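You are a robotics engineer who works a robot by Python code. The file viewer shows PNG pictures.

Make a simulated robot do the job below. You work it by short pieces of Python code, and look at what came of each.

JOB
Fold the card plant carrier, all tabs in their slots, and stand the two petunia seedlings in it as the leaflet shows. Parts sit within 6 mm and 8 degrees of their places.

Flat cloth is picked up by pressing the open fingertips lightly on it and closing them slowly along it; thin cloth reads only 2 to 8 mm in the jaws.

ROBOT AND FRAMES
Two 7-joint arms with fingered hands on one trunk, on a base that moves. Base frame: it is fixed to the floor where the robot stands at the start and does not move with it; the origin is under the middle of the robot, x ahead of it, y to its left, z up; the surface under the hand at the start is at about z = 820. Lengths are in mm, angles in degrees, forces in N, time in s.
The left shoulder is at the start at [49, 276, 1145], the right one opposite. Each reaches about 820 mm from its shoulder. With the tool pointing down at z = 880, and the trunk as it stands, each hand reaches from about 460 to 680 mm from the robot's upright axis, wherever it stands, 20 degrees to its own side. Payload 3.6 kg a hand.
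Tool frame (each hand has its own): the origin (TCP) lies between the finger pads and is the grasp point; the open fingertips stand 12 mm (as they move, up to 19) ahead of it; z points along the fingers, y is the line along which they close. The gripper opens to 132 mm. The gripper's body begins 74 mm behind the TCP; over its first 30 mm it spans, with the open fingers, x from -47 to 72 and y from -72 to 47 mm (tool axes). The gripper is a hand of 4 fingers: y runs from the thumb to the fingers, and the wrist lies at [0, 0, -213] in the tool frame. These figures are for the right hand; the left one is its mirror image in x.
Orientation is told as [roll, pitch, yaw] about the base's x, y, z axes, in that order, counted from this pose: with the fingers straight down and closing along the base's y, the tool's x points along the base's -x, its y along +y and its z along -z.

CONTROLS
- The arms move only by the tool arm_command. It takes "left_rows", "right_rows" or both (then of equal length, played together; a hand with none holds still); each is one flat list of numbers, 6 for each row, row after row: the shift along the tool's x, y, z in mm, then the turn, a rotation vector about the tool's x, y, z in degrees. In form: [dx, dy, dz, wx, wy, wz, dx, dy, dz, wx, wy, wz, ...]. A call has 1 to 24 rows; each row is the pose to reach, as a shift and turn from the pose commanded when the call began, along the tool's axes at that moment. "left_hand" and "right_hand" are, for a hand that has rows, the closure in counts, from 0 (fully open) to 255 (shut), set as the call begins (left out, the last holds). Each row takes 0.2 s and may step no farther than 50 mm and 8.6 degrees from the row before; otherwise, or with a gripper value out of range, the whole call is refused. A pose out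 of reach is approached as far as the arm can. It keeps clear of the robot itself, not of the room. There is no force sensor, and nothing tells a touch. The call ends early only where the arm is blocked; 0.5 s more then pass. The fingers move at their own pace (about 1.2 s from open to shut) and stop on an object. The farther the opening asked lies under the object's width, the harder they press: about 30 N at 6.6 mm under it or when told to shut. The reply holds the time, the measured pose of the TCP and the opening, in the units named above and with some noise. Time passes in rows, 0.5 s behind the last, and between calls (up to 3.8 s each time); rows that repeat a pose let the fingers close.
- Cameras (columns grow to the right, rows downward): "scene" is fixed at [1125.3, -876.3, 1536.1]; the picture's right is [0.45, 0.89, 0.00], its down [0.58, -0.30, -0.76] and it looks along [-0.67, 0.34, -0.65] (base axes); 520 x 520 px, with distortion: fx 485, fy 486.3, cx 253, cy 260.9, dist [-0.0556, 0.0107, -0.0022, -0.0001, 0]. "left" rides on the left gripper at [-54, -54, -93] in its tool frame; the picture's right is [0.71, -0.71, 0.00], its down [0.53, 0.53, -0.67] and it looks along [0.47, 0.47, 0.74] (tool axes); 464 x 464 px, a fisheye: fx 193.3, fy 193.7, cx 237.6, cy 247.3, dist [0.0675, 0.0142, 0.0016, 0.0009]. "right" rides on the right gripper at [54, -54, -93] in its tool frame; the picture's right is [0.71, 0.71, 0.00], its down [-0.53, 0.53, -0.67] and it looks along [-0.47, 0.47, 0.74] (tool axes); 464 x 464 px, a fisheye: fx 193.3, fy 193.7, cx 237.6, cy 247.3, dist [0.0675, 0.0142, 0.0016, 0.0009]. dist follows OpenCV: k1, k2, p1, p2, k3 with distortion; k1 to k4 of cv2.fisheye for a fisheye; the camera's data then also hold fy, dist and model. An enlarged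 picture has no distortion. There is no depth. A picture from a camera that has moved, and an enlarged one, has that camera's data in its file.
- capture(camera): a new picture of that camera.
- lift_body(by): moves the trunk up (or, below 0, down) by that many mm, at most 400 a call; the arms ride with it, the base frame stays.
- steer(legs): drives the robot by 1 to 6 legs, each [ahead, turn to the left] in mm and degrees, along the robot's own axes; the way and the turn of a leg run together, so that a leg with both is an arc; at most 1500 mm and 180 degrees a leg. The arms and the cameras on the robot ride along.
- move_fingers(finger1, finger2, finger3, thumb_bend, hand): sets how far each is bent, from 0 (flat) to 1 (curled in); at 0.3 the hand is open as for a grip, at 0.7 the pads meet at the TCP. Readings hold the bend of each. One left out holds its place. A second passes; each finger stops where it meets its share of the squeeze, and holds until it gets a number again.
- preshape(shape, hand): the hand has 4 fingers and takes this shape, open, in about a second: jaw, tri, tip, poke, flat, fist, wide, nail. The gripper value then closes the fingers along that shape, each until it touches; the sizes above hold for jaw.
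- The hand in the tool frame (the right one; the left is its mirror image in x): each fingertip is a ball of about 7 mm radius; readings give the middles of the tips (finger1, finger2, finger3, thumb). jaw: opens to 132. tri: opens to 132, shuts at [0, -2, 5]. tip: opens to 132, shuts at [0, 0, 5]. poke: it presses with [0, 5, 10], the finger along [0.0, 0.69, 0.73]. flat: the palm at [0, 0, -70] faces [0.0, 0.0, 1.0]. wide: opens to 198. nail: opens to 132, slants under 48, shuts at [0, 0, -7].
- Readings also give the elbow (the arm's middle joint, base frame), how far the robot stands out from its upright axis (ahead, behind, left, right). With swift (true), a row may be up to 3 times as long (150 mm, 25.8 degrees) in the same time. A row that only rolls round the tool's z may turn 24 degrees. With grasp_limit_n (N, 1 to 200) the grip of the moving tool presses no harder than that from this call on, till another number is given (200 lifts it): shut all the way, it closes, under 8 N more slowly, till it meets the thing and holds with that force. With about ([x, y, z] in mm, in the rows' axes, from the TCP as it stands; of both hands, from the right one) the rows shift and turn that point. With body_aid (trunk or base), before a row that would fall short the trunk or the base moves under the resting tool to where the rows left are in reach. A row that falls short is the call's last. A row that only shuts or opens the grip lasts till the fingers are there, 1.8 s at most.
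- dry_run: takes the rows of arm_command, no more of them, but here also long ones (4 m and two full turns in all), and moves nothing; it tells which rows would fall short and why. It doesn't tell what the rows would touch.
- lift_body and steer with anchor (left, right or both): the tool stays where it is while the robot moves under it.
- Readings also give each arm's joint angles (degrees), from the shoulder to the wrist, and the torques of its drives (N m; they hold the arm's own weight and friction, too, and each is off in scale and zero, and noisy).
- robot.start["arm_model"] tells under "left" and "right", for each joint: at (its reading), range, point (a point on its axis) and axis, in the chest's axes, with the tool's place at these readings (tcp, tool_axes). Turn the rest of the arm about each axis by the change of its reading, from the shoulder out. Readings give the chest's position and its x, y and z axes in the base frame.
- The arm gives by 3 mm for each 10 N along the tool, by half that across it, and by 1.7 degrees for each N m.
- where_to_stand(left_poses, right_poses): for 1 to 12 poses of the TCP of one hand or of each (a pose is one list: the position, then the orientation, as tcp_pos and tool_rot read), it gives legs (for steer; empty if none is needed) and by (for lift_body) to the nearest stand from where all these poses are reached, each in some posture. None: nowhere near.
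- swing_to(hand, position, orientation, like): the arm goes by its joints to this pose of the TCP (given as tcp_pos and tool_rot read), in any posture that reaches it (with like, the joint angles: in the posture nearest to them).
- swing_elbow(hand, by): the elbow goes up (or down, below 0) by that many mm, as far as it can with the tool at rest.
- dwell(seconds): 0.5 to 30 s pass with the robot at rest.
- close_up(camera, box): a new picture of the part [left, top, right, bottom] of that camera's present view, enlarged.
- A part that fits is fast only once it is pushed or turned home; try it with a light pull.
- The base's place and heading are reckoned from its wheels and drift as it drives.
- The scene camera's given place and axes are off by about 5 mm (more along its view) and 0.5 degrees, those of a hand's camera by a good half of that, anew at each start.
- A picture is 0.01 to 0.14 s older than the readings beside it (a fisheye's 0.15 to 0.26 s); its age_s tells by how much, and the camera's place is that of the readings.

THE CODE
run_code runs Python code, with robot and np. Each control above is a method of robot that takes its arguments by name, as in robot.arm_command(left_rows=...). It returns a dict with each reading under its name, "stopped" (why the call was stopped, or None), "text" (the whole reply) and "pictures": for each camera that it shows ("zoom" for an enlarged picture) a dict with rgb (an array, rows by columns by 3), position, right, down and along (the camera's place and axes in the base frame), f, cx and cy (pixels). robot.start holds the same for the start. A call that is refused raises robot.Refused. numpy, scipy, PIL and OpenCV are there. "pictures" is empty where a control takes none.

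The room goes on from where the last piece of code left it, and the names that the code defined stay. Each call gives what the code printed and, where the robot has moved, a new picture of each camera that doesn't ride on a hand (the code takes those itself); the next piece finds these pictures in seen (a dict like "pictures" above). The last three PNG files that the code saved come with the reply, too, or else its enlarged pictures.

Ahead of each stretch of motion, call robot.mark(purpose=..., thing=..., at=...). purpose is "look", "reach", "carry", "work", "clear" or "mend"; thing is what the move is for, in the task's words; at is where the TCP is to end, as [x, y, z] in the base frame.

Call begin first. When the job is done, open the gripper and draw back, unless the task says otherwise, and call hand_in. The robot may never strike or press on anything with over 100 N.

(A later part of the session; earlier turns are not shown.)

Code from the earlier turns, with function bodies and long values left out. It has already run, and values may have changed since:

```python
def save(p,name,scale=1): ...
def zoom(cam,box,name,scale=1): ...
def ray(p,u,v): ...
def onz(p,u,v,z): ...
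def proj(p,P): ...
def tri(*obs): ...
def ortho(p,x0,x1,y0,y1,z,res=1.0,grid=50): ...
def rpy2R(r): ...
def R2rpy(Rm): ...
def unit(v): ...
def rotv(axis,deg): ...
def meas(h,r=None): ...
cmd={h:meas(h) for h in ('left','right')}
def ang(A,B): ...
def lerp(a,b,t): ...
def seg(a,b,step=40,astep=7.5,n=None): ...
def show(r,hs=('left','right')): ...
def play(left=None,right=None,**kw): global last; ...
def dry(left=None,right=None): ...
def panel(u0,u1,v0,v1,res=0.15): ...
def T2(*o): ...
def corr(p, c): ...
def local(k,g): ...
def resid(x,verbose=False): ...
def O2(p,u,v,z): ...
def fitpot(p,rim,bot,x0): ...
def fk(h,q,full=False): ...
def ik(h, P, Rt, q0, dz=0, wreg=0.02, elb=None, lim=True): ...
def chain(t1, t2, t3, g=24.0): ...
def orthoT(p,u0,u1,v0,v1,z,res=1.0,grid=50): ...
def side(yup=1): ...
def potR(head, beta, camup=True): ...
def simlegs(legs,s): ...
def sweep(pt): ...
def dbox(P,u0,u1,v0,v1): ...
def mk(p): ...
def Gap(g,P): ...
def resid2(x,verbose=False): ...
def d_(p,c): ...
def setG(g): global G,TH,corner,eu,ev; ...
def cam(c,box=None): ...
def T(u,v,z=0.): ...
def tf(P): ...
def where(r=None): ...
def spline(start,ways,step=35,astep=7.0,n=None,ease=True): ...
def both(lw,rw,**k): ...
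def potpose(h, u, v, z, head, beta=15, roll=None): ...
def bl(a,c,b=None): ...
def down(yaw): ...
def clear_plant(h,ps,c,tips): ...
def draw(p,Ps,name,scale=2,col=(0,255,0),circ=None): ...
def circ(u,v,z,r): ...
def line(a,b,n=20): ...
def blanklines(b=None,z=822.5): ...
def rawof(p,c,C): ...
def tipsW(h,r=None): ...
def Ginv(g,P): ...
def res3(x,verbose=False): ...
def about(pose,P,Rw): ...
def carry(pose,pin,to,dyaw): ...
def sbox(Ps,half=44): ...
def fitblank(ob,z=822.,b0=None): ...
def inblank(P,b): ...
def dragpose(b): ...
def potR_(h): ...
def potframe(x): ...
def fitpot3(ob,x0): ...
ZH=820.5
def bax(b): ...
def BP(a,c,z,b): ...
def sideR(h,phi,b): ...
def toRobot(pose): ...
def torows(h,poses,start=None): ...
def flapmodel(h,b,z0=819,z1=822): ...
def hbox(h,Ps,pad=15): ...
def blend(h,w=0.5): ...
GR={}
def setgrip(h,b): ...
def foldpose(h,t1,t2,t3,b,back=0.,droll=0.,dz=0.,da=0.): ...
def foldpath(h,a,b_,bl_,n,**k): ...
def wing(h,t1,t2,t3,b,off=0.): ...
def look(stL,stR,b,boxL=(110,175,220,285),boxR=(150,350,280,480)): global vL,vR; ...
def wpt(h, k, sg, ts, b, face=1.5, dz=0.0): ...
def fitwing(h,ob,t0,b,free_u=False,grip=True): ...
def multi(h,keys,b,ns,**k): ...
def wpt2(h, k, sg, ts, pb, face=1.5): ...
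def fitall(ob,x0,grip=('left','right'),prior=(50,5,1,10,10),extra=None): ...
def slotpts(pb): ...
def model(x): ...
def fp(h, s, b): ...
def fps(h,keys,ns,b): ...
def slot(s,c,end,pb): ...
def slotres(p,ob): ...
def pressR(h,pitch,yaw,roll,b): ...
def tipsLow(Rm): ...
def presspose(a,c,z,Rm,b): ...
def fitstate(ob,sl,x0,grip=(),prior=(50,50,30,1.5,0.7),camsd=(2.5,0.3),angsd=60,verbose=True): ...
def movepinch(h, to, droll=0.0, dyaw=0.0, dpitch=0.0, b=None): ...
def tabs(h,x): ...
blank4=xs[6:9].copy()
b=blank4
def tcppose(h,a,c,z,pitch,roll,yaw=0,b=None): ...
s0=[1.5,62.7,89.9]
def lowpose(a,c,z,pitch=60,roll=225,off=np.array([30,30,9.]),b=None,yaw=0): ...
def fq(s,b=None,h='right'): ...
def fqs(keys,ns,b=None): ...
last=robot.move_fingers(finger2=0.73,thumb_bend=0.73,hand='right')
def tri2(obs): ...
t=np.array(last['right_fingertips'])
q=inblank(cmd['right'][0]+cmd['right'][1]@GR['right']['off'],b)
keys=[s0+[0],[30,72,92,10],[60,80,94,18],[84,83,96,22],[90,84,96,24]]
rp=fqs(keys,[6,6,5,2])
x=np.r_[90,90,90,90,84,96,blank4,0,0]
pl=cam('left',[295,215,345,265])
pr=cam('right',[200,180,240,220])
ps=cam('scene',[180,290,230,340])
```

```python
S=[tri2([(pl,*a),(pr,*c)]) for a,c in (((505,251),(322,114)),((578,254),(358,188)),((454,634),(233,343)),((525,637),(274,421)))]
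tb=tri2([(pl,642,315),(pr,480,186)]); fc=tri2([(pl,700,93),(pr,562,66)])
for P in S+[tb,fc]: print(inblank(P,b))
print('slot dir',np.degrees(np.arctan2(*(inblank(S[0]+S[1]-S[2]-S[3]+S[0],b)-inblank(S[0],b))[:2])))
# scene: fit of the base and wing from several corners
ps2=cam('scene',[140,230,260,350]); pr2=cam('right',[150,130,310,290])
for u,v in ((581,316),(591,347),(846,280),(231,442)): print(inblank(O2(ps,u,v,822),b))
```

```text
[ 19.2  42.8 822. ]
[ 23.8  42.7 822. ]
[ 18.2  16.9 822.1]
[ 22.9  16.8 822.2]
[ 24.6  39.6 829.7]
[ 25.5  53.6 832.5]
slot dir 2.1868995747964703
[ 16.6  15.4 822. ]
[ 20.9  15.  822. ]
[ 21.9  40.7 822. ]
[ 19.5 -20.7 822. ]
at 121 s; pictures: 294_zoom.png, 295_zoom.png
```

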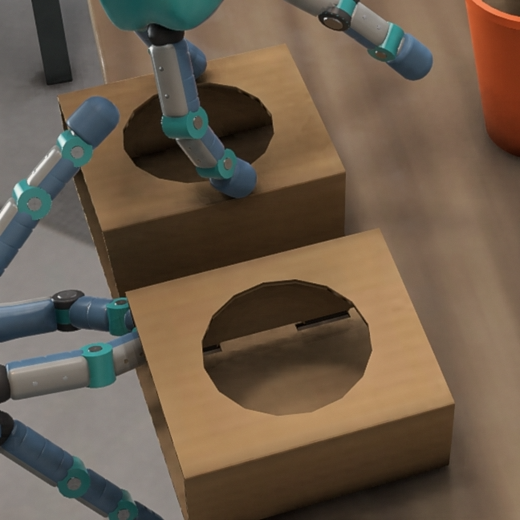

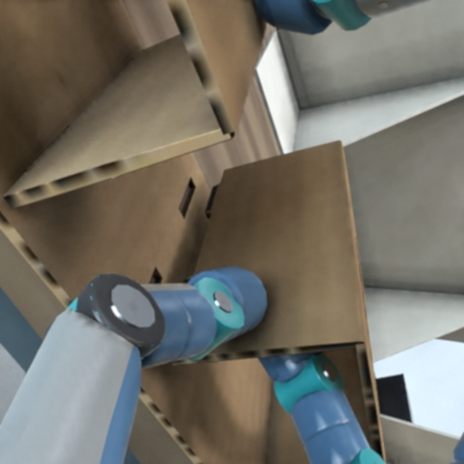

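```python
Sc=tf(np.mean(S,0))[:2]; yw=7.4-2.2; c_,s_=np.cos(np.radians(yw)),np.sin(np.radians(yw))
blank5=np.r_[Sc-np.array([22.3*c_-31.1*s_,22.3*s_+31.1*c_]),yw]; b=blank5; print(blank5)
t=tipsW('right'); q=inblank((t[1]+t[3])/2,b); print(q, inblank(tb,b))
p1=movepinch('right',[q[0]-4.0,None,q[2]-3],b=b); p2=movepinch('right',[q[0]-4.7,None,q[2]-6.3],b=b)
robot.mark(purpose='work',thing='right tabs of the card plant carrier, over their slots',at=[float(x) for x in p2[0]])
r=play(right=[p1,p2,p2])
t=tipsW('right'); print(inblank((t[1]+t[3])/2,b))
pl=cam('left',[295,215,345,265]); pr=cam('right',[200,180,240,220]); ps=cam('scene',[180,290,230,340])
save(pl,'a.png',2); save(pr,'b.png',2); save(ps,'c.png',2)
```

```text
[283.2  44.2   5.2]
[ 27.2 -45.  855.4] [ 25.5  41.  829.7]
t 122.0 stopped None
right [ 476.4 -711.5  848.7] [ 77.   65.4 -19.5] err [ 0.4 -0.2  0.9] 0.4 gap 84.3 q [  91.2   -3.3 -126.2   69.9   10.6  -79.8 -153.2]
[ 22.9 -46.1 849.6]
at 122 s; pictures: scene, a.png, b.png, c.png
```

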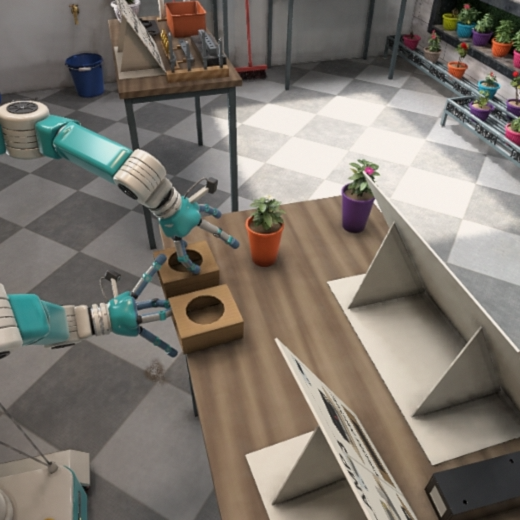

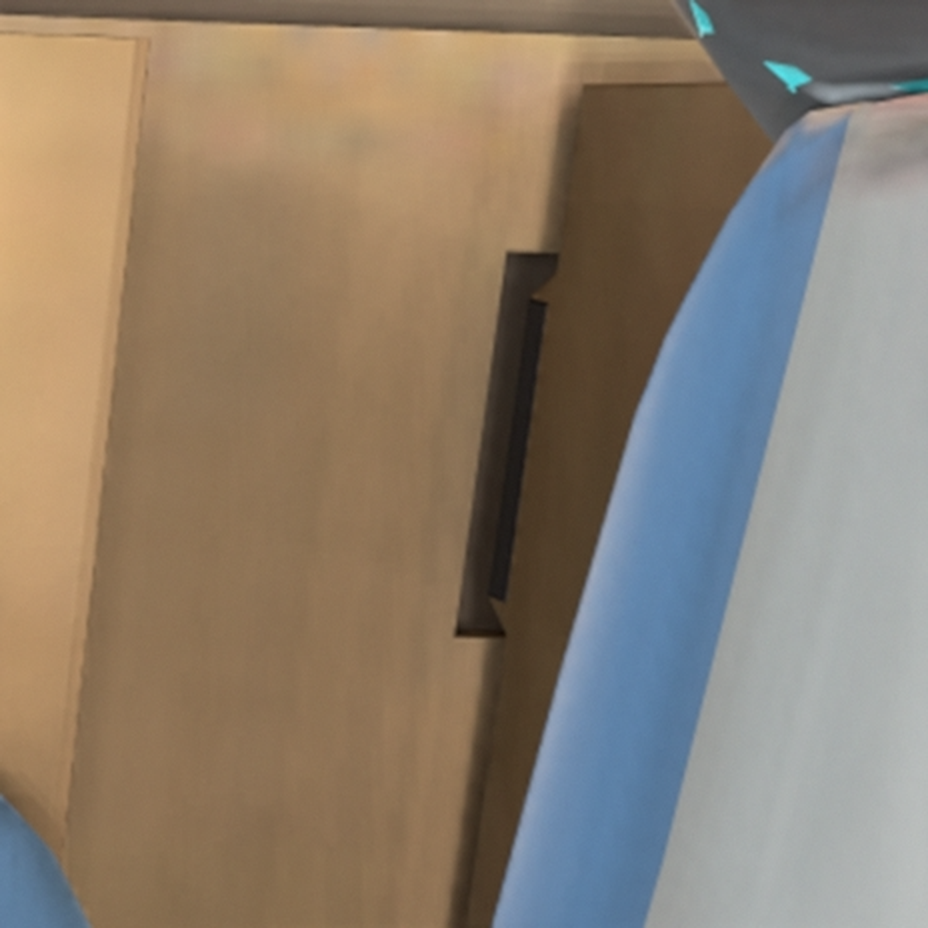

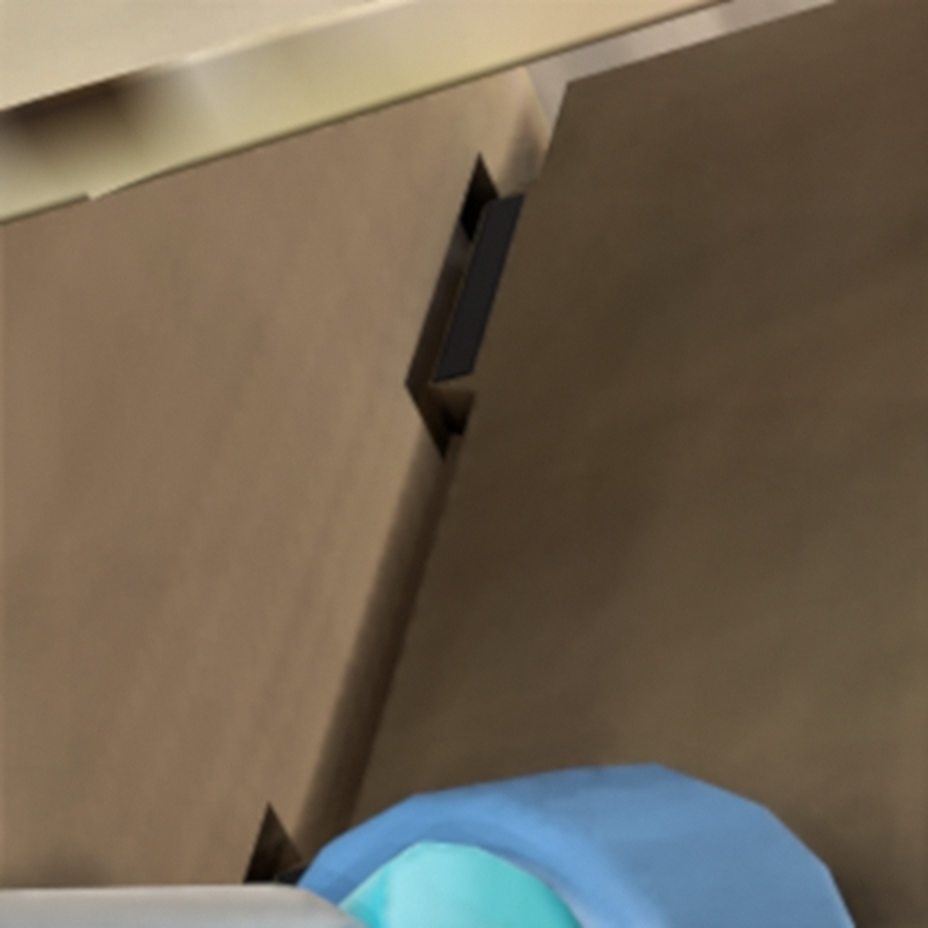

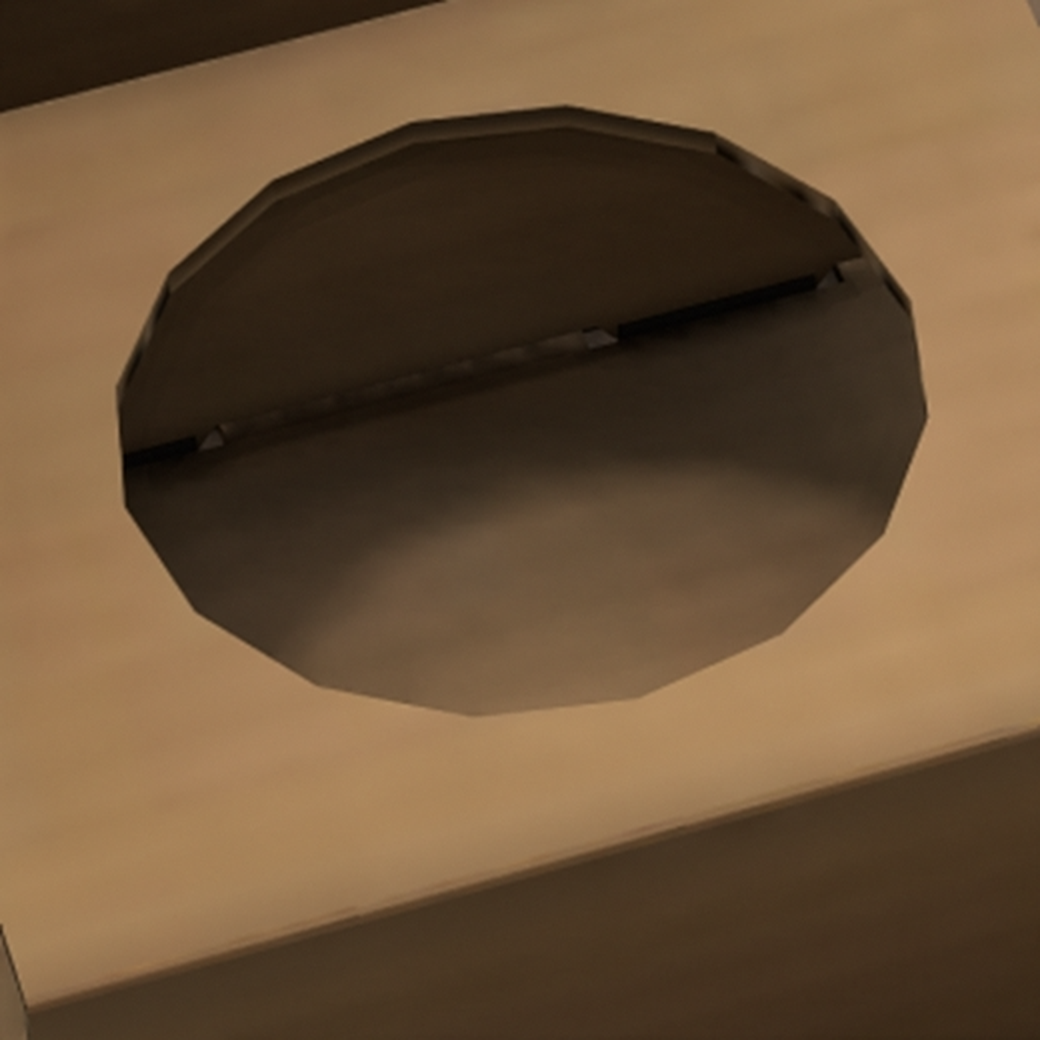

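```python
for a,c in (((507,252),(480,153)),((455,635),(405,383)),((530,298),(487,203)),((490,597),(432,383)),((583,85),(567,82))):
    print(inblank(tri2([(pl,*a),(pr,*c)]),b))
```

```text
[ 19.3  43.5 821.5]
[ 19.2  17.6 821.6]
[ 21.1  40.6 821.7]
[ 21.   20.4 821.8]
[ 21.3  54.6 824.4]
at 122 s; pictures: none, as the robot has not moved
```

```python
e1,e2=bax(b); P0,R0=cmd['right']
ps_=[(P0-1.2*e1+[0,0,0.3],R0),(P0-1.2*e1+[0,0,-2.0],R0),(P0-1.2*e1+[0,0,-4.5],R0),(P0-1.2*e1+[0,0,-6.5],R0)]
robot.mark(purpose='work',thing='right tabs of the card plant carrier, pushed home',at=[float(x) for x in ps_[-1][0]])
r=play(right=ps_+[ps_[-1]])
t=tipsW('right'); print(inblank((t[1]+t[3])/2,b)); print(last['right_joint torques'])
pl=cam('left',[295,215,345,265]); pr=cam('right',[200,180,240,220]); ps=cam('scene',[180,290,230,340])
save(pl,'a.png',2); save(pr,'b.png',2); save(ps,'c.png',2)
```

```text
t 123.3 stopped None
right [ 473.8 -711.2  844.5] [ 77.5  65.5 -18.8] err [-1.1 -0.   3.2] 107.4 gap 84.3 q [  89.2   -3.2 -124.8   68.4    8.5  -79.8 -154.7]
[ 22.7 -50.7 844.2]
[9.87, 2.04, 2.58, -1.23, 0.04, 0.26, -0.02]
at 123 s; pictures: scene, a.png, b.png, c.png
```

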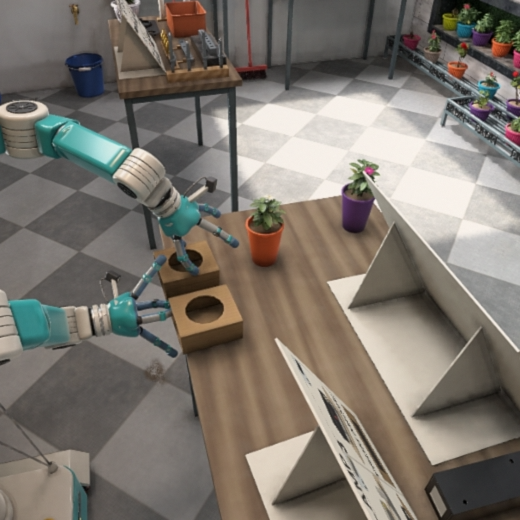

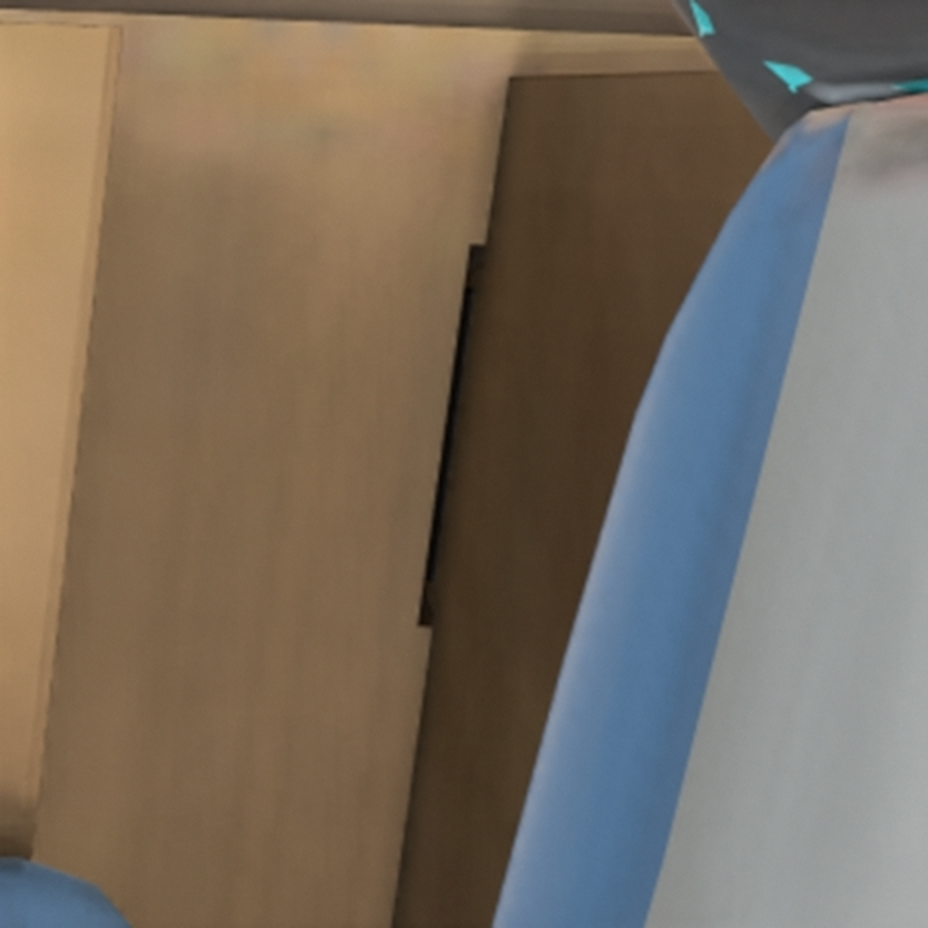

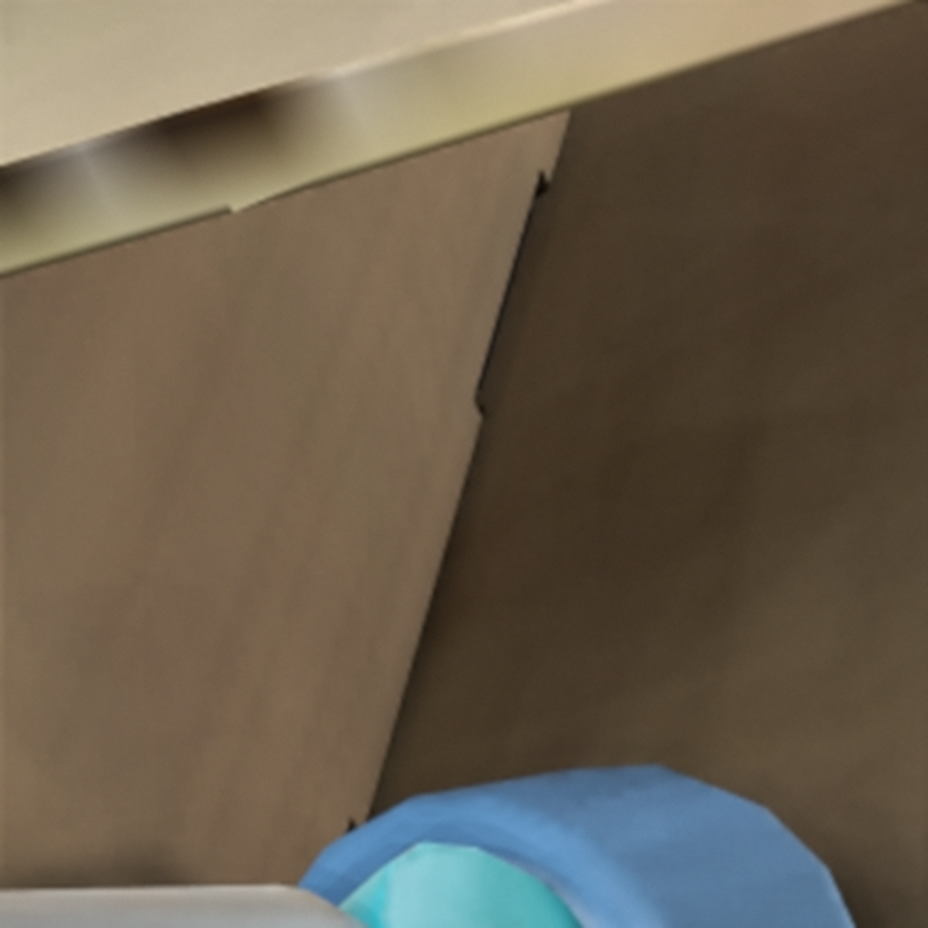

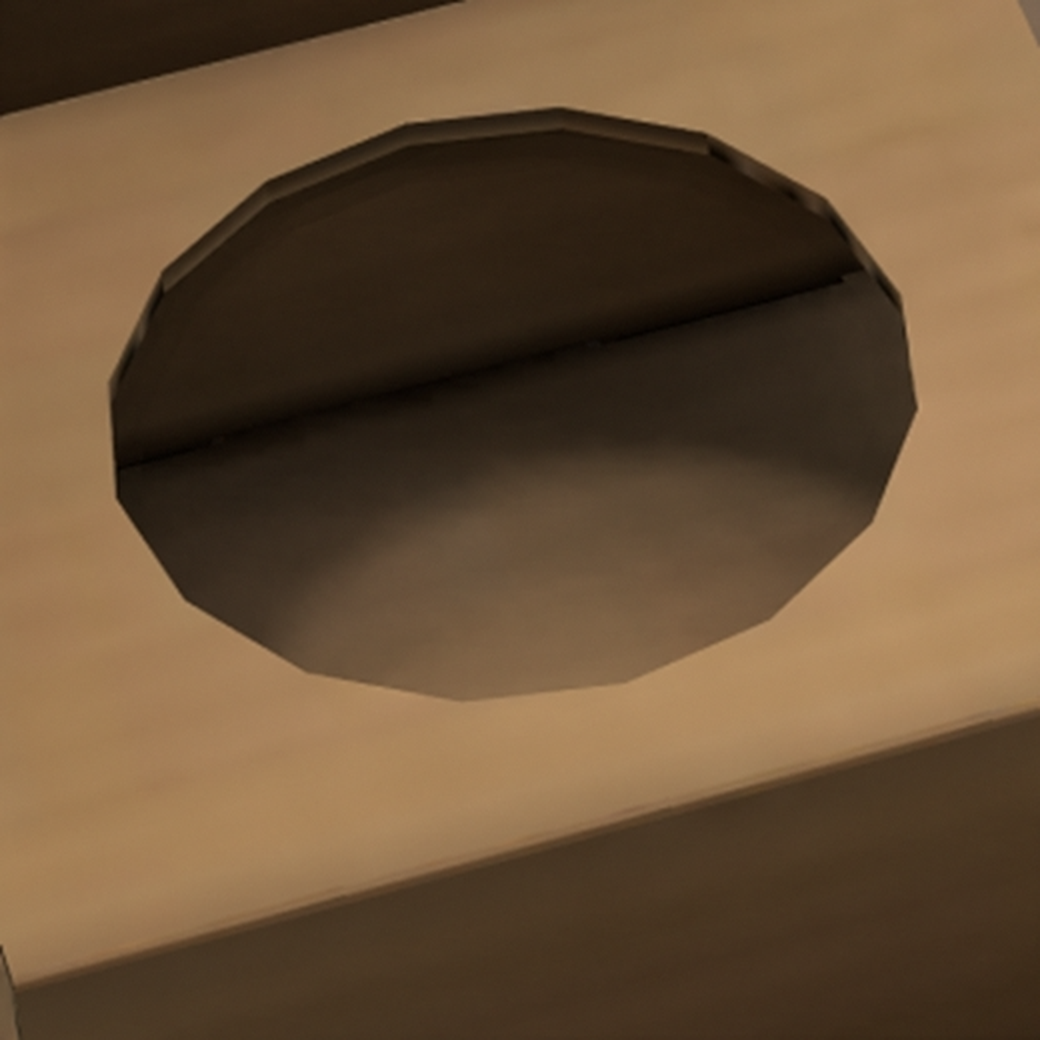

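```python
R0=np.diag([-1.,1,-1]); show(last)
import types
used=set()
for k,v in list(globals().items()):
    if isinstance(v,types.FunctionType) and v.__globals__ is globals():
        def names(co):
            s=set(co.co_names)
            for c in co.co_consts:
                if isinstance(c,types.CodeType): s|=names(c)
            return s
        for nme in names(v.__code__):
            if nme in ('S','P0','R0','L0','L1','tb','fc','Sc','e1','e2','b','x','t','q','n','r','p','p1','p2','keys','s0','Lw','Rw','RW','lp','rp','path','Lh','Lp','Lq','Rg','yw','pl','pr','ps','w','a','c','h','f','k','v','u','e','el','W','P'):
                used.add((k,nme))
print(sorted(used))
```

```text
t 123.3 stopped None
left [ 394.  -610.6  907.3] [-21.9 -20.6 134.3] err [-1.2 -0.9  5.2] 0.3 gap 88.3 q [  80.1   32.2  -69.8   67.9   57.3  -73.4 -161.6]
right [ 473.8 -711.2  844.5] [ 77.5  65.5 -18.8] err [-1.1 -0.   3.2] 0.4 gap 84.3 q [  89.2   -3.2 -124.8   68.4    8.5  -79.8 -154.7]
[('R2rpy', 'R0'), ('fitall', 'x'), ('fitblank', 'x'), ('fitpot', 'x'), ('fitpot3', 'x'), ('fitstate', 'n'), ('fitstate', 'x'), ('fitwing', 'x'), ('ik', 'x'), ('mk', 's0'), ('rpy2R', 'R0')]
at 123 s; pictures: none, as the robot has not moved
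```

```python
robot.mark(purpose='clear',thing='right flap of the card plant carrier',at=[float(x) for x in cmd['right'][0]-45*e2])
last=robot.move_fingers(finger2=0.62,thumb_bend=0.62,hand='right'); show(last)
print([inblank(t,b).round(1) for t in tipsW('right')])
pl=cam('left',[295,215,345,265]); pr=cam('right',[150,130,310,290]); ps=cam('scene',[140,230,260,350])
save(pl,'a.png',2); save(pr,'b.png',2); save(ps,'c.png',2)
print(tf(ps['position']), {k:v for k,v in last.items() if 'stand' in k or 'out' in k or 'robot' in k})
```

```text
t 124.5 stopped None
left [ 394.5 -610.5  906.1] [-21.8 -20.7 133.8] err [-0.7 -0.8  4. ] 0.5 gap 88.3 q [  80.1   32.2  -69.9   67.9   57.3  -73.4 -161.7]
right [ 474.  -711.7  840.9] [ 77.1  65.3 -19.2] err [-0.9 -0.5 -0.4] 0.2 gap 86.9 q [  89.1   -3.3 -124.9   68.3    8.5  -79.6 -154.8]
[array([-21. , -51.9, 931.2]), array([ 37.2, -45. , 849.6]), array([ 59.3, -71.8, 752.1]), array([  0.4, -43.5, 832.1])]
[ 971.3  -25.7 1529.9] {'robot x, y, heading': [391.6, -1289.7, 76.7], 'stands out': [727.0, 260.0, 409.0, 358.0]}
at 124 s; pictures: scene, a.png, b.png, c.png
```

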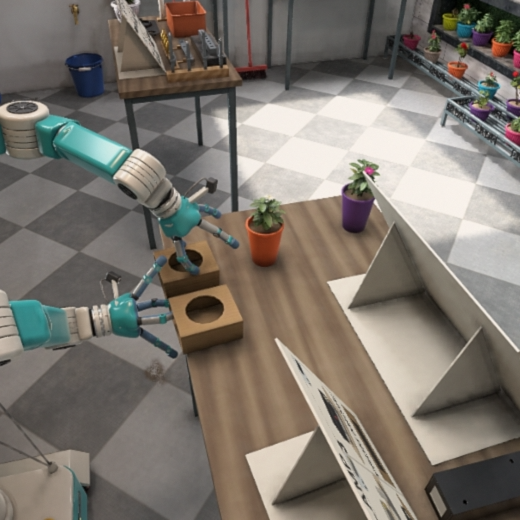

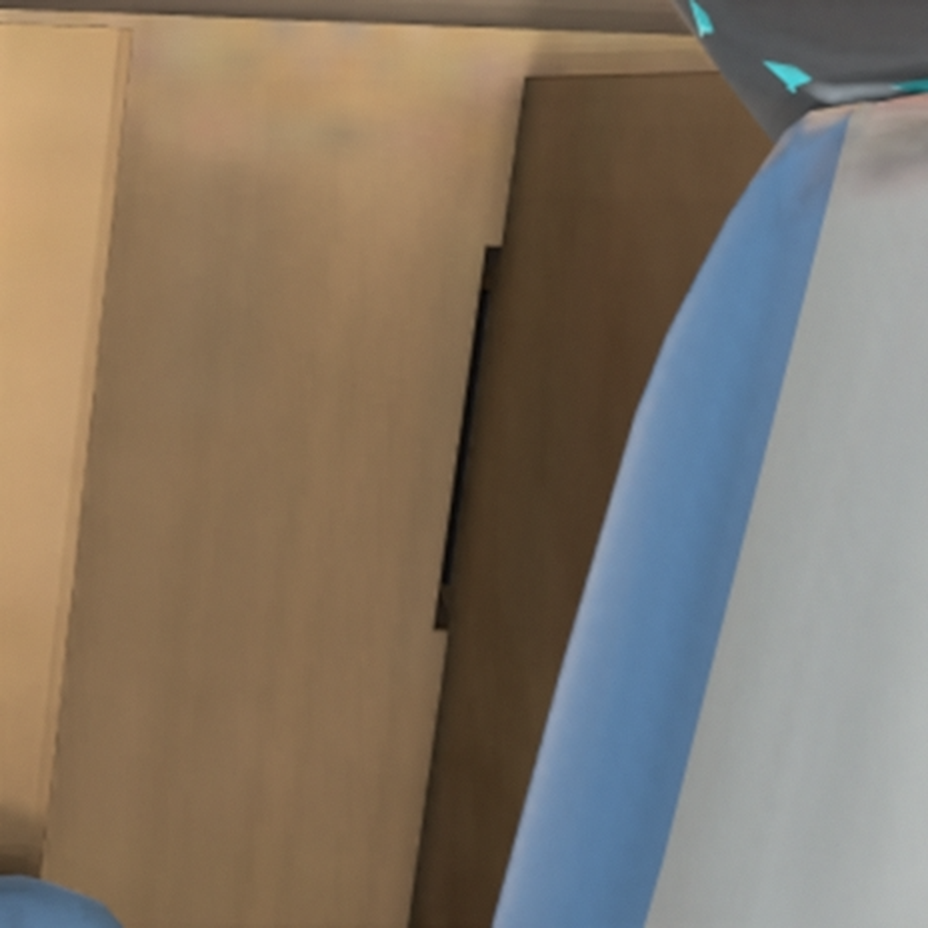

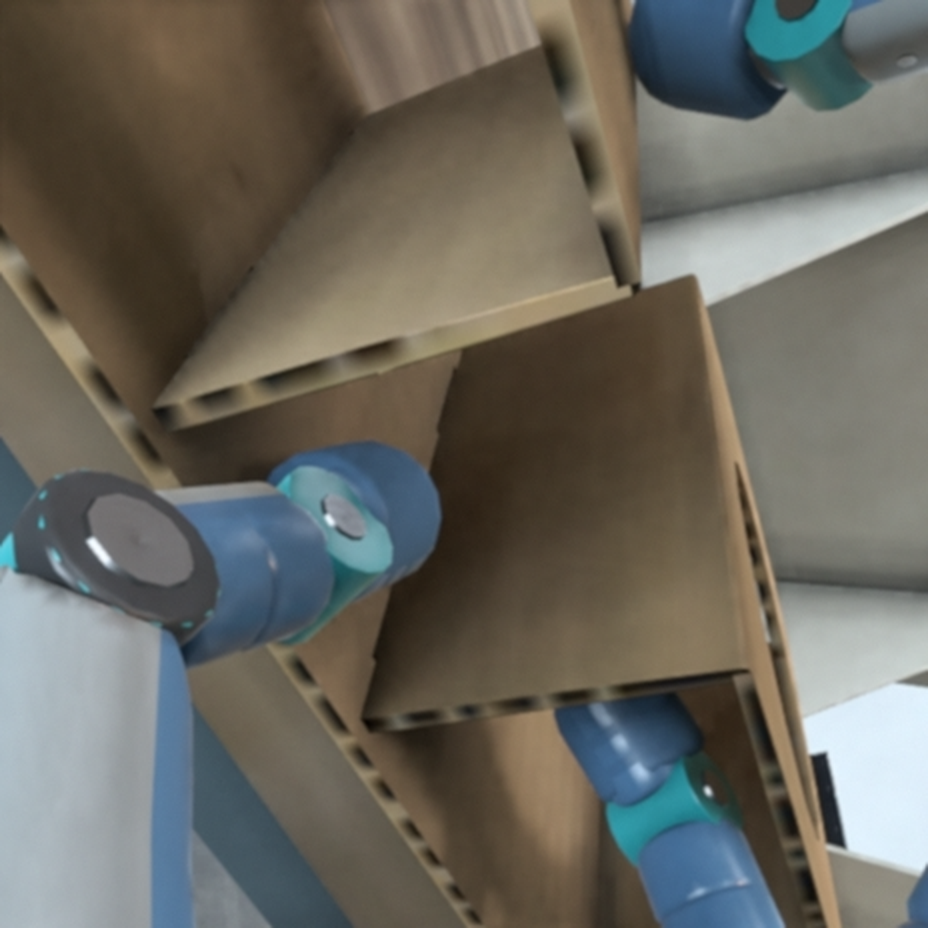

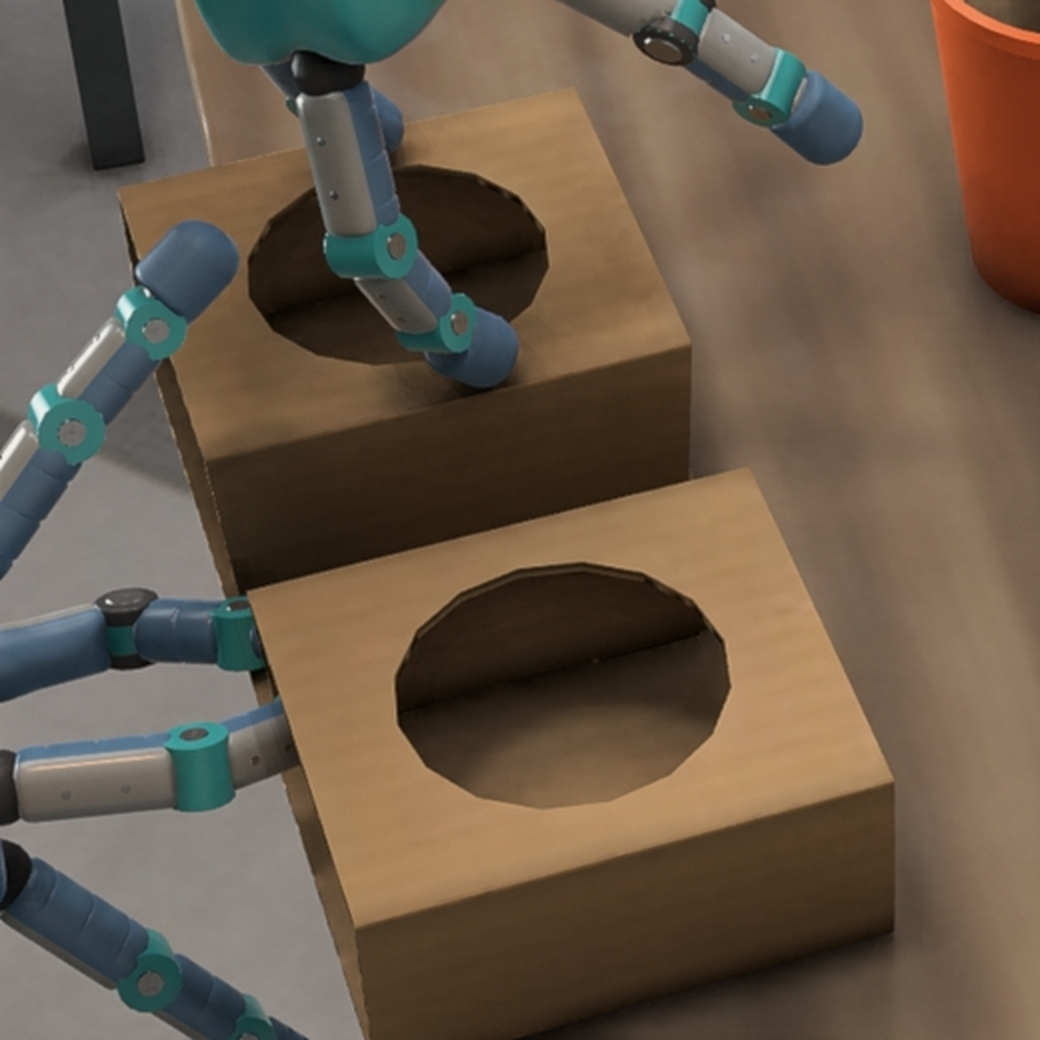

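```python
def handpts(pose,tips,h):
    P,Rm=pose; pts=[]
    for t in tips:
        t=np.array(t,float); d=unit(np.r_[t[:2],0]); rr=np.hypot(*t[:2])
        mid=d*min(78,35+0.55*rr)+[0,0,-42 if rr<85 else -48]; base=d*35+[0,0,-88]
        pts+=[(x,12) for x in np.vstack([line(t,mid,4),line(mid,base,4)])]
    pts+=[(np.array([0,0,z]),48) for z in (-105,-140,-175,-213)]
    pts+=[(np.array([54*(1 if h=='right' else -1),-54,-100.]),24)]
    return np.array([P+Rm@x for x,_ in pts]),np.array([r_ for _,r_ in pts])
def handgap(lp,rp):
    out=[]
    for a,c in zip(lp,rp):
        A,ra=handpts(a,last['left_fingertips'],'left'); B,rb=handpts(c,last['right_fingertips'],'right')
        out.append(round(float((np.linalg.norm(A[:,None]-B[None],axis=2)-ra[:,None]-rb[None]).min())))
    return out
def hpose(h,u,v,z,head,pitch,roll): return T(u,v,z),pressR(h,pitch,0,roll,np.array([0,0,head-90.]))
Pr,Rr=cmd['right']
Rw=[(Pr-42*e2+[0,0,3],Rr),hpose('right',420,-140,895,112,8,285),hpose('right',530,-250,935,145,15,270)]
t=np.array(last['left_fingertips']); offL=(t[1]+t[2])/2; print(t)
Lw=[lowpose(-70,6,890,off=offL,b=b),lowpose(-15,-66,890,off=offL,b=b),lowpose(0,-78,880,off=offL,b=b),lowpose(0,-76,870.8,off=offL,b=b)]
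rp=spline(cmd['right'],Rw); lp=[cmd['left']]*4+seg(cmd['left'],Lw[0],n=2)+spline(Lw[0],Lw[1:],step=25)
n=max(len(rp),len(lp)); rp+= [rp[-1]]*(n-len(rp)); lp+=[lp[-1]]*(n-len(lp)); print(n,handgap(lp,rp))
for w in lp: print(inblank(w[0]+w[1]@offL,b).round(1),end=' ')
print()
for w in rp: print(tf(w[0]+w[1]@np.array(last['right_fingertips'][2])).round(0),end=' ')
r=dry(left=lp,right=rp)
q=np.array(last['right_joint angles'])
for w in Rw:
    q,e,el=ik('right',*toRobot(w),q); print(q.round(0),round(e,1),el.round(0))
```

```text
[[-73.4   0.    5.1]
 [ -0.7  61.3   5. ]
 [ 59.3  -0.7   5.6]
 [  0.2 -72.8   4.9]]
12 [33, 59, 81, 105, 135, 166, 178, 184, 188, 191, 191, 204]
[-71.2   7.4 876.5] [-71.2   7.4 876.5] [-71.2   7.4 876.5] [-71.2   7.4 876.5] [-70.6   6.7 883.2] [-70.   6. 890.] [-60.4 -10.3 890. ] [-48.2 -28.2 890. ] [-34.1 -45.8 890. ] [-19.5 -61.5 890. ] [ -3.4 -75.6 885.1] [ -0.  -76.  870.8] 
[351. -47. 754.] [355. -71. 757.] [368. -92. 763.] [ 391. -110.  774.] [ 418. -128.  787.] [ 445. -147.  799.] [ 468. -170.  808.] [ 490. -193.  817.] [ 510. -215.  825.] [ 529. -236.  832.] [ 546. -255.  838.] [ 561. -272.  843.] every row is in reach
left fingertips at the last pose, as now bent (base frame): [[410.0, -649.0, 918.0], [408.0, -731.0, 870.0], [493.0, -740.0, 870.0], [513.0, -662.0, 918.0]]
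right fingertips at the last pose, as now bent (base frame): [[629.0, -990.0, 1032.0], [650.0, -983.0, 933.0], [664.0, -1027.0, 842.0], [620.0, -1009.0, 933.0]]
[  91.   -2. -124.   80.    9.  -89. -154.] 0.0 [ 335. -161. 1086.]
[ 100.   21. -135.  125.  -13.  -99. -139.] 0.0 [ 361. -267. 1164.]
[  99.   77. -147.  143.  -76.  -47. -127.] 0.0 [ 225. -525. 1218.]
at 124 s; pictures: scene
```

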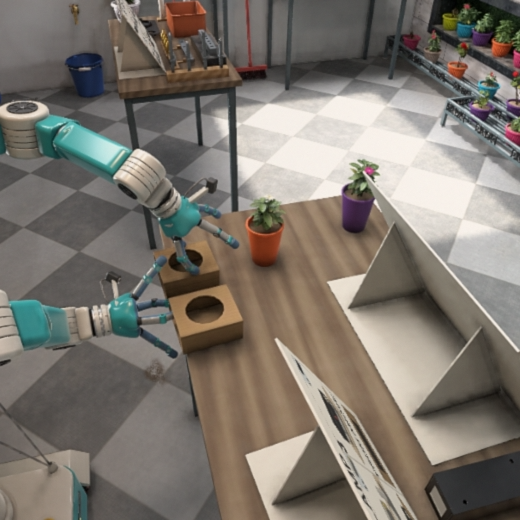

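```python
Rw=[(Pr-42*e2+[0,0,3],Rr),hpose('right',420,-135,895,108,8,280),hpose('right',520,-210,950,130,20,255)]
rp=spline(cmd['right'],Rw); lp=[cmd['left']]*4+seg(cmd['left'],Lw[0],n=2)+spline(Lw[0],Lw[1:],step=25)
n=max(len(rp),len(lp)); rp+= [rp[-1]]*(n-len(rp)); lp+=[lp[-1]]*(n-len(lp)); print(n,handgap(lp,rp))
r=dry(left=lp,right=rp)
if 'every row' in r['text']:
    robot.mark(purpose='reach',thing='card plant carrier (to push it fully onto the table); the right hand draws back',at=[float(x) for x in lp[-1][0]])
    r=play(left=lp,right=rp)
    print([inblank(t,b).round(1) for t in tipsW('left')])
    pl=cam('left'); pr=cam('right'); ps=cam('scene',[130,220,290,380])
    x=np.r_[90,90,90,90,90,90,b,0,0]
    def holes(b): return [np.array([BP(s*72+35.7*np.cos(a),35.7*np.sin(a),872.1,b) for a in np.linspace(0,2*np.pi,40)]) for s in (-1,1)]
    draw(pl,model(x)+holes(b),'a.png'); draw(pr,model(x),'b.png'); draw(ps,model(x)+holes(b),'c.png');
```

```text
12 [34, 61, 85, 111, 144, 177, 186, 190, 192, 192, 188, 182]
right hand would fall short: row 10, 11, 12 (row 10: joint 3, 4 at its end (1 is at the shoulder); short by 18.0 mm and 4.0 degrees; the last pose is in reach with the trunk moved by 50.0 mm; with body_aid the robot looks for a place from which the rows are in reach)
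left fingertips at the last pose, as now bent (base frame): [[410.0, -649.0, 918.0], [408.0, -731.0, 870.0], [493.0, -740.0, 870.0], [513.0, -662.0, 918.0]]
right fingertips at the last pose, as now bent (base frame): [[650.0, -928.0, 1042.0], [653.0, -947.0, 943.0], [636.0, -1010.0, 864.0], [617.0, -961.0, 952.0]]
at 124 s; pictures: scene
```

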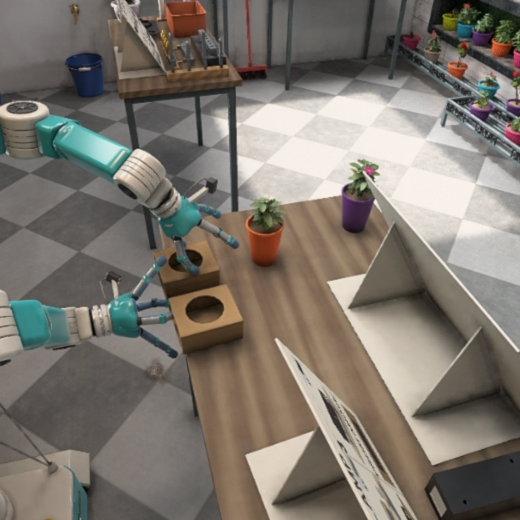

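```python
Rw=[(Pr-42*e2+[0,0,3],Rr),hpose('right',415,-130,895,110,4,282),hpose('right',505,-185,948,140,8,262)]
q=np.array(last['right_joint angles'])
for w in Rw:
    q,e,el=ik('right',*toRobot(w),q); print(q.round(0),round(e,1),el.round(0))
rp=spline(cmd['right'],Rw); lp=[cmd['left']]*3+seg(cmd['left'],Lw[0],n=2)+spline(Lw[0],Lw[1:],step=25)
n=max(len(rp),len(lp)); rp+= [rp[-1]]*(n-len(rp)); lp+=[lp[-1]]*(n-len(lp)); print(n,handgap(lp,rp))
def holes(b): return [np.array([BP(s*72+35.7*np.cos(a),35.7*np.sin(a),872.1,b) for a in np.linspace(0,2*np.pi,40)]) for s in (-1,1)]
r=dry(left=lp,right=rp)
if 'every row' in r['text']:
    robot.mark(purpose='reach',thing='card plant carrier (to push it fully onto the table); the right hand draws back',at=[float(x) for x in lp[-1][0]])
    r=play(left=lp,right=rp)
    print([inblank(t,b).round(1) for t in tipsW('left')])
    pl=cam('left'); pr=cam('right'); ps=cam('scene',[130,220,290,380])
    x=np.r_[90,90,90,90,90,90,b,0,0]
    draw(pl,model(x)+holes(b),'a.png'); draw(pr,model(x),'b.png'); draw(ps,model(x)+holes(b),'c.png');
```

```text
[  91.   -2. -124.   80.    9.  -89. -154.] 0.0 [ 335. -161. 1086.]
[  97.   20. -134.  121.  -14. -102. -136.] 0.0 [ 362. -262. 1148.]
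[ 103.   61. -147.  135.  -67.  -64. -113.] 0.0 [ 288. -461. 1226.]
12 [33, 58, 82, 110, 142, 152, 155, 156, 155, 149, 156, 167]
every row is in reach
left fingertips at the last pose, as now bent (base frame): [[410.0, -649.0, 918.0], [408.0, -731.0, 870.0], [493.0, -740.0, 870.0], [513.0, -662.0, 918.0]]
right fingertips at the last pose, as now bent (base frame): [[637.0, -921.0, 1045.0], [641.0, -916.0, 944.0], [633.0, -960.0, 852.0], [608.0, -938.0, 949.0]]
t 127.9 stopped None
left [ 455.9 -702.   897. ] [-22.3 -20.7 132.1] err [-0.9 -0.6  0.5] 0.1 gap 88.3 q [  80.    28.3  -72.7   83.3   52.7  -80.5 -145.5]
right [ 627.4 -930.3  947.6] [-44.8  78.9 -97.8] err [-1.9  0.3 -0.4] 0.3 gap 86.8 q [  90.7   68.7 -132.   135.3  -66.9  -52.8 -119.5]
[array([-52.1,   4.6, 918.5]), array([-42.6, -77.2, 872. ]), array([ 41.2, -77.2, 870.9]), array([ 51.4,   4.1, 918.5])]
at 128 s; pictures: scene, a.png, b.png, c.png
```

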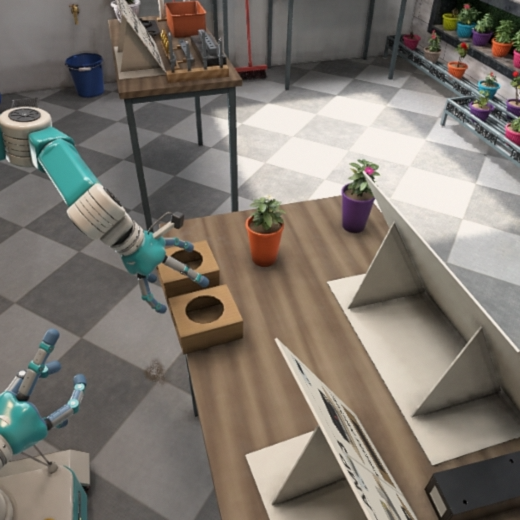

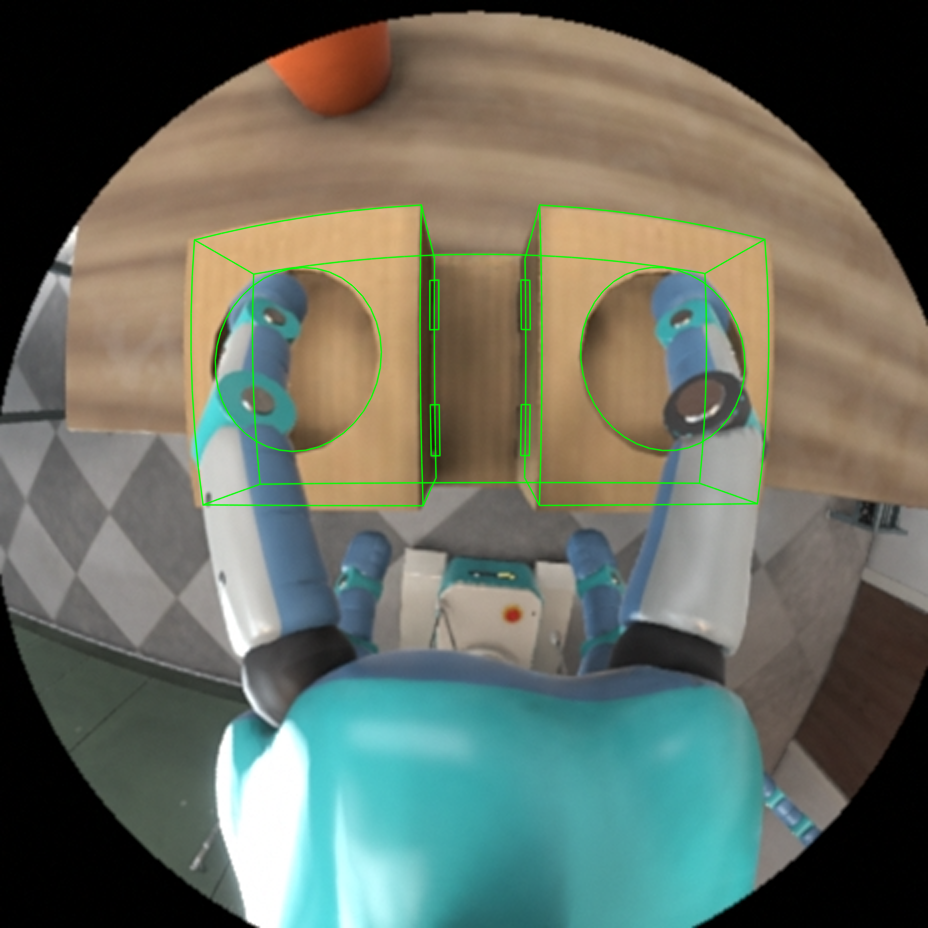

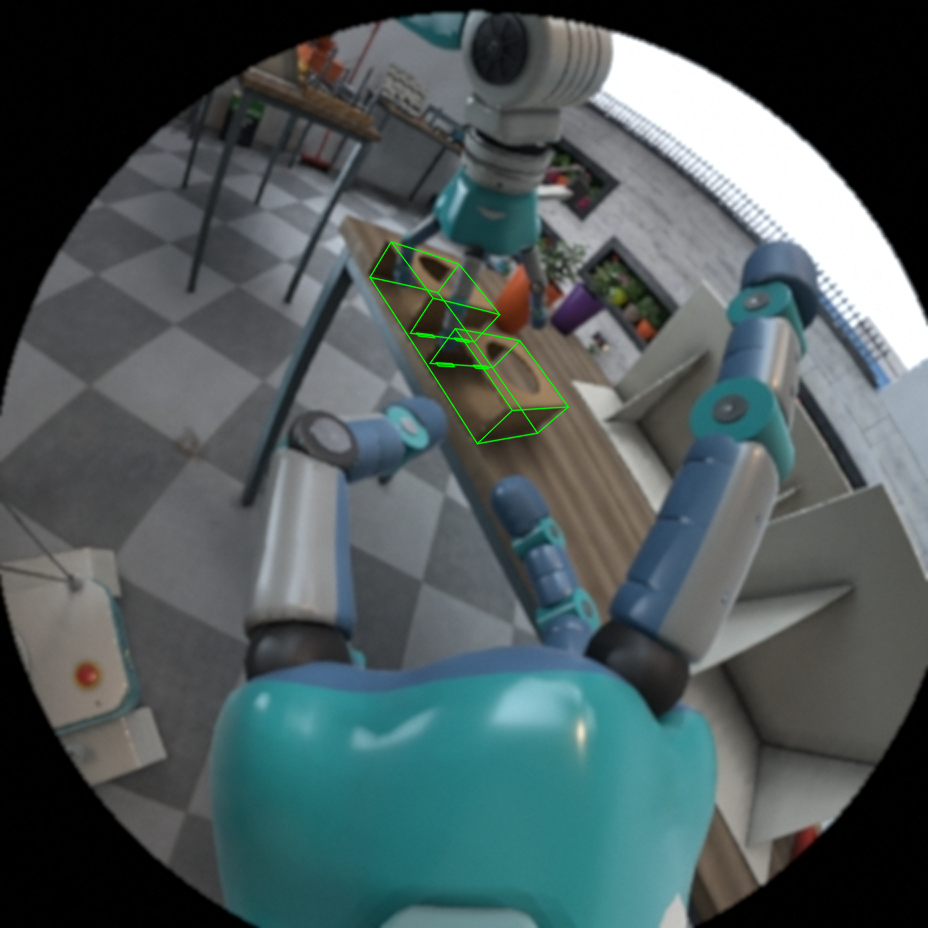

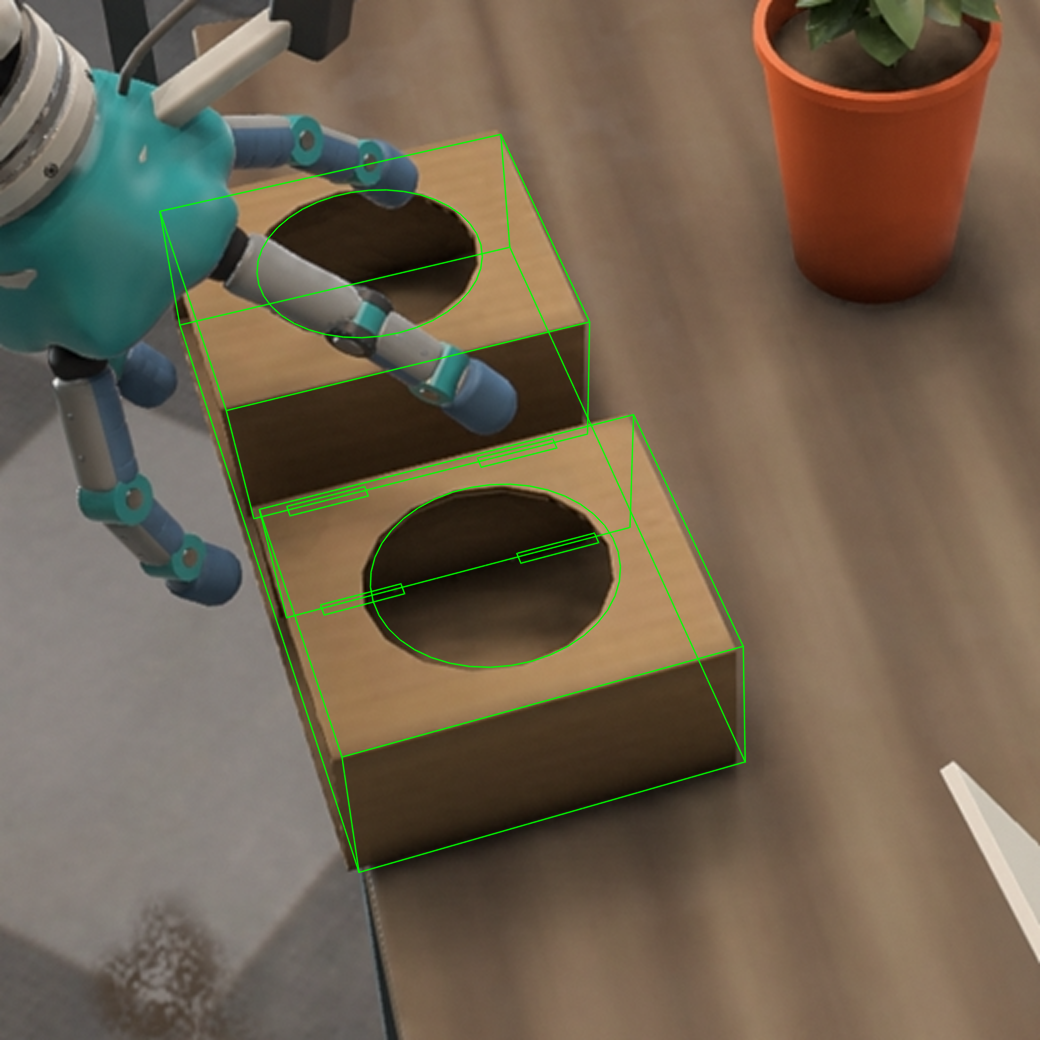

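```python
bT=np.array([283.,85.,0.])
w1=lowpose(0,-66.5,870.0,off=offL,b=b); w2=lowpose(0,-66.0,870.0,off=offL,b=bT)
lp=[w1]+spline(w1,[w2],step=11)
robot.mark(purpose='work',thing='card plant carrier, pushed fully onto the table',at=[float(x) for x in w2[0]])
r=play(left=lp+[w2])
print([inblank(t,bT).round(1) for t in tipsW('left')])
pl=cam('left'); pr=cam('right',[170,90,330,250]); ps=cam('scene',[160,210,320,370])
x=np.r_[90,90,90,90,90,90,bT,0,0]
draw(pl,model(x)+holes(bT),'a.png'); draw(pr,model(x),'b.png'); draw(ps,model(x)+holes(bT),'c.png');
```

```text
t 129.5 stopped None
left [ 462.3 -652.6  897. ] [-22.1 -20.6 126.6] err [-1.3 -1.4  1.3] 0.2 gap 88.3 q [  81.    25.8  -71.9   69.5   56.   -72.3 -160.3]
[array([-52. ,  13.9, 918.4]), array([-42.9, -68.1, 872.2]), array([ 40.9, -68.4, 871. ]), array([ 51.5,  13. , 918.3])]
at 129 s; pictures: scene, a.png, b.png, c.png
```

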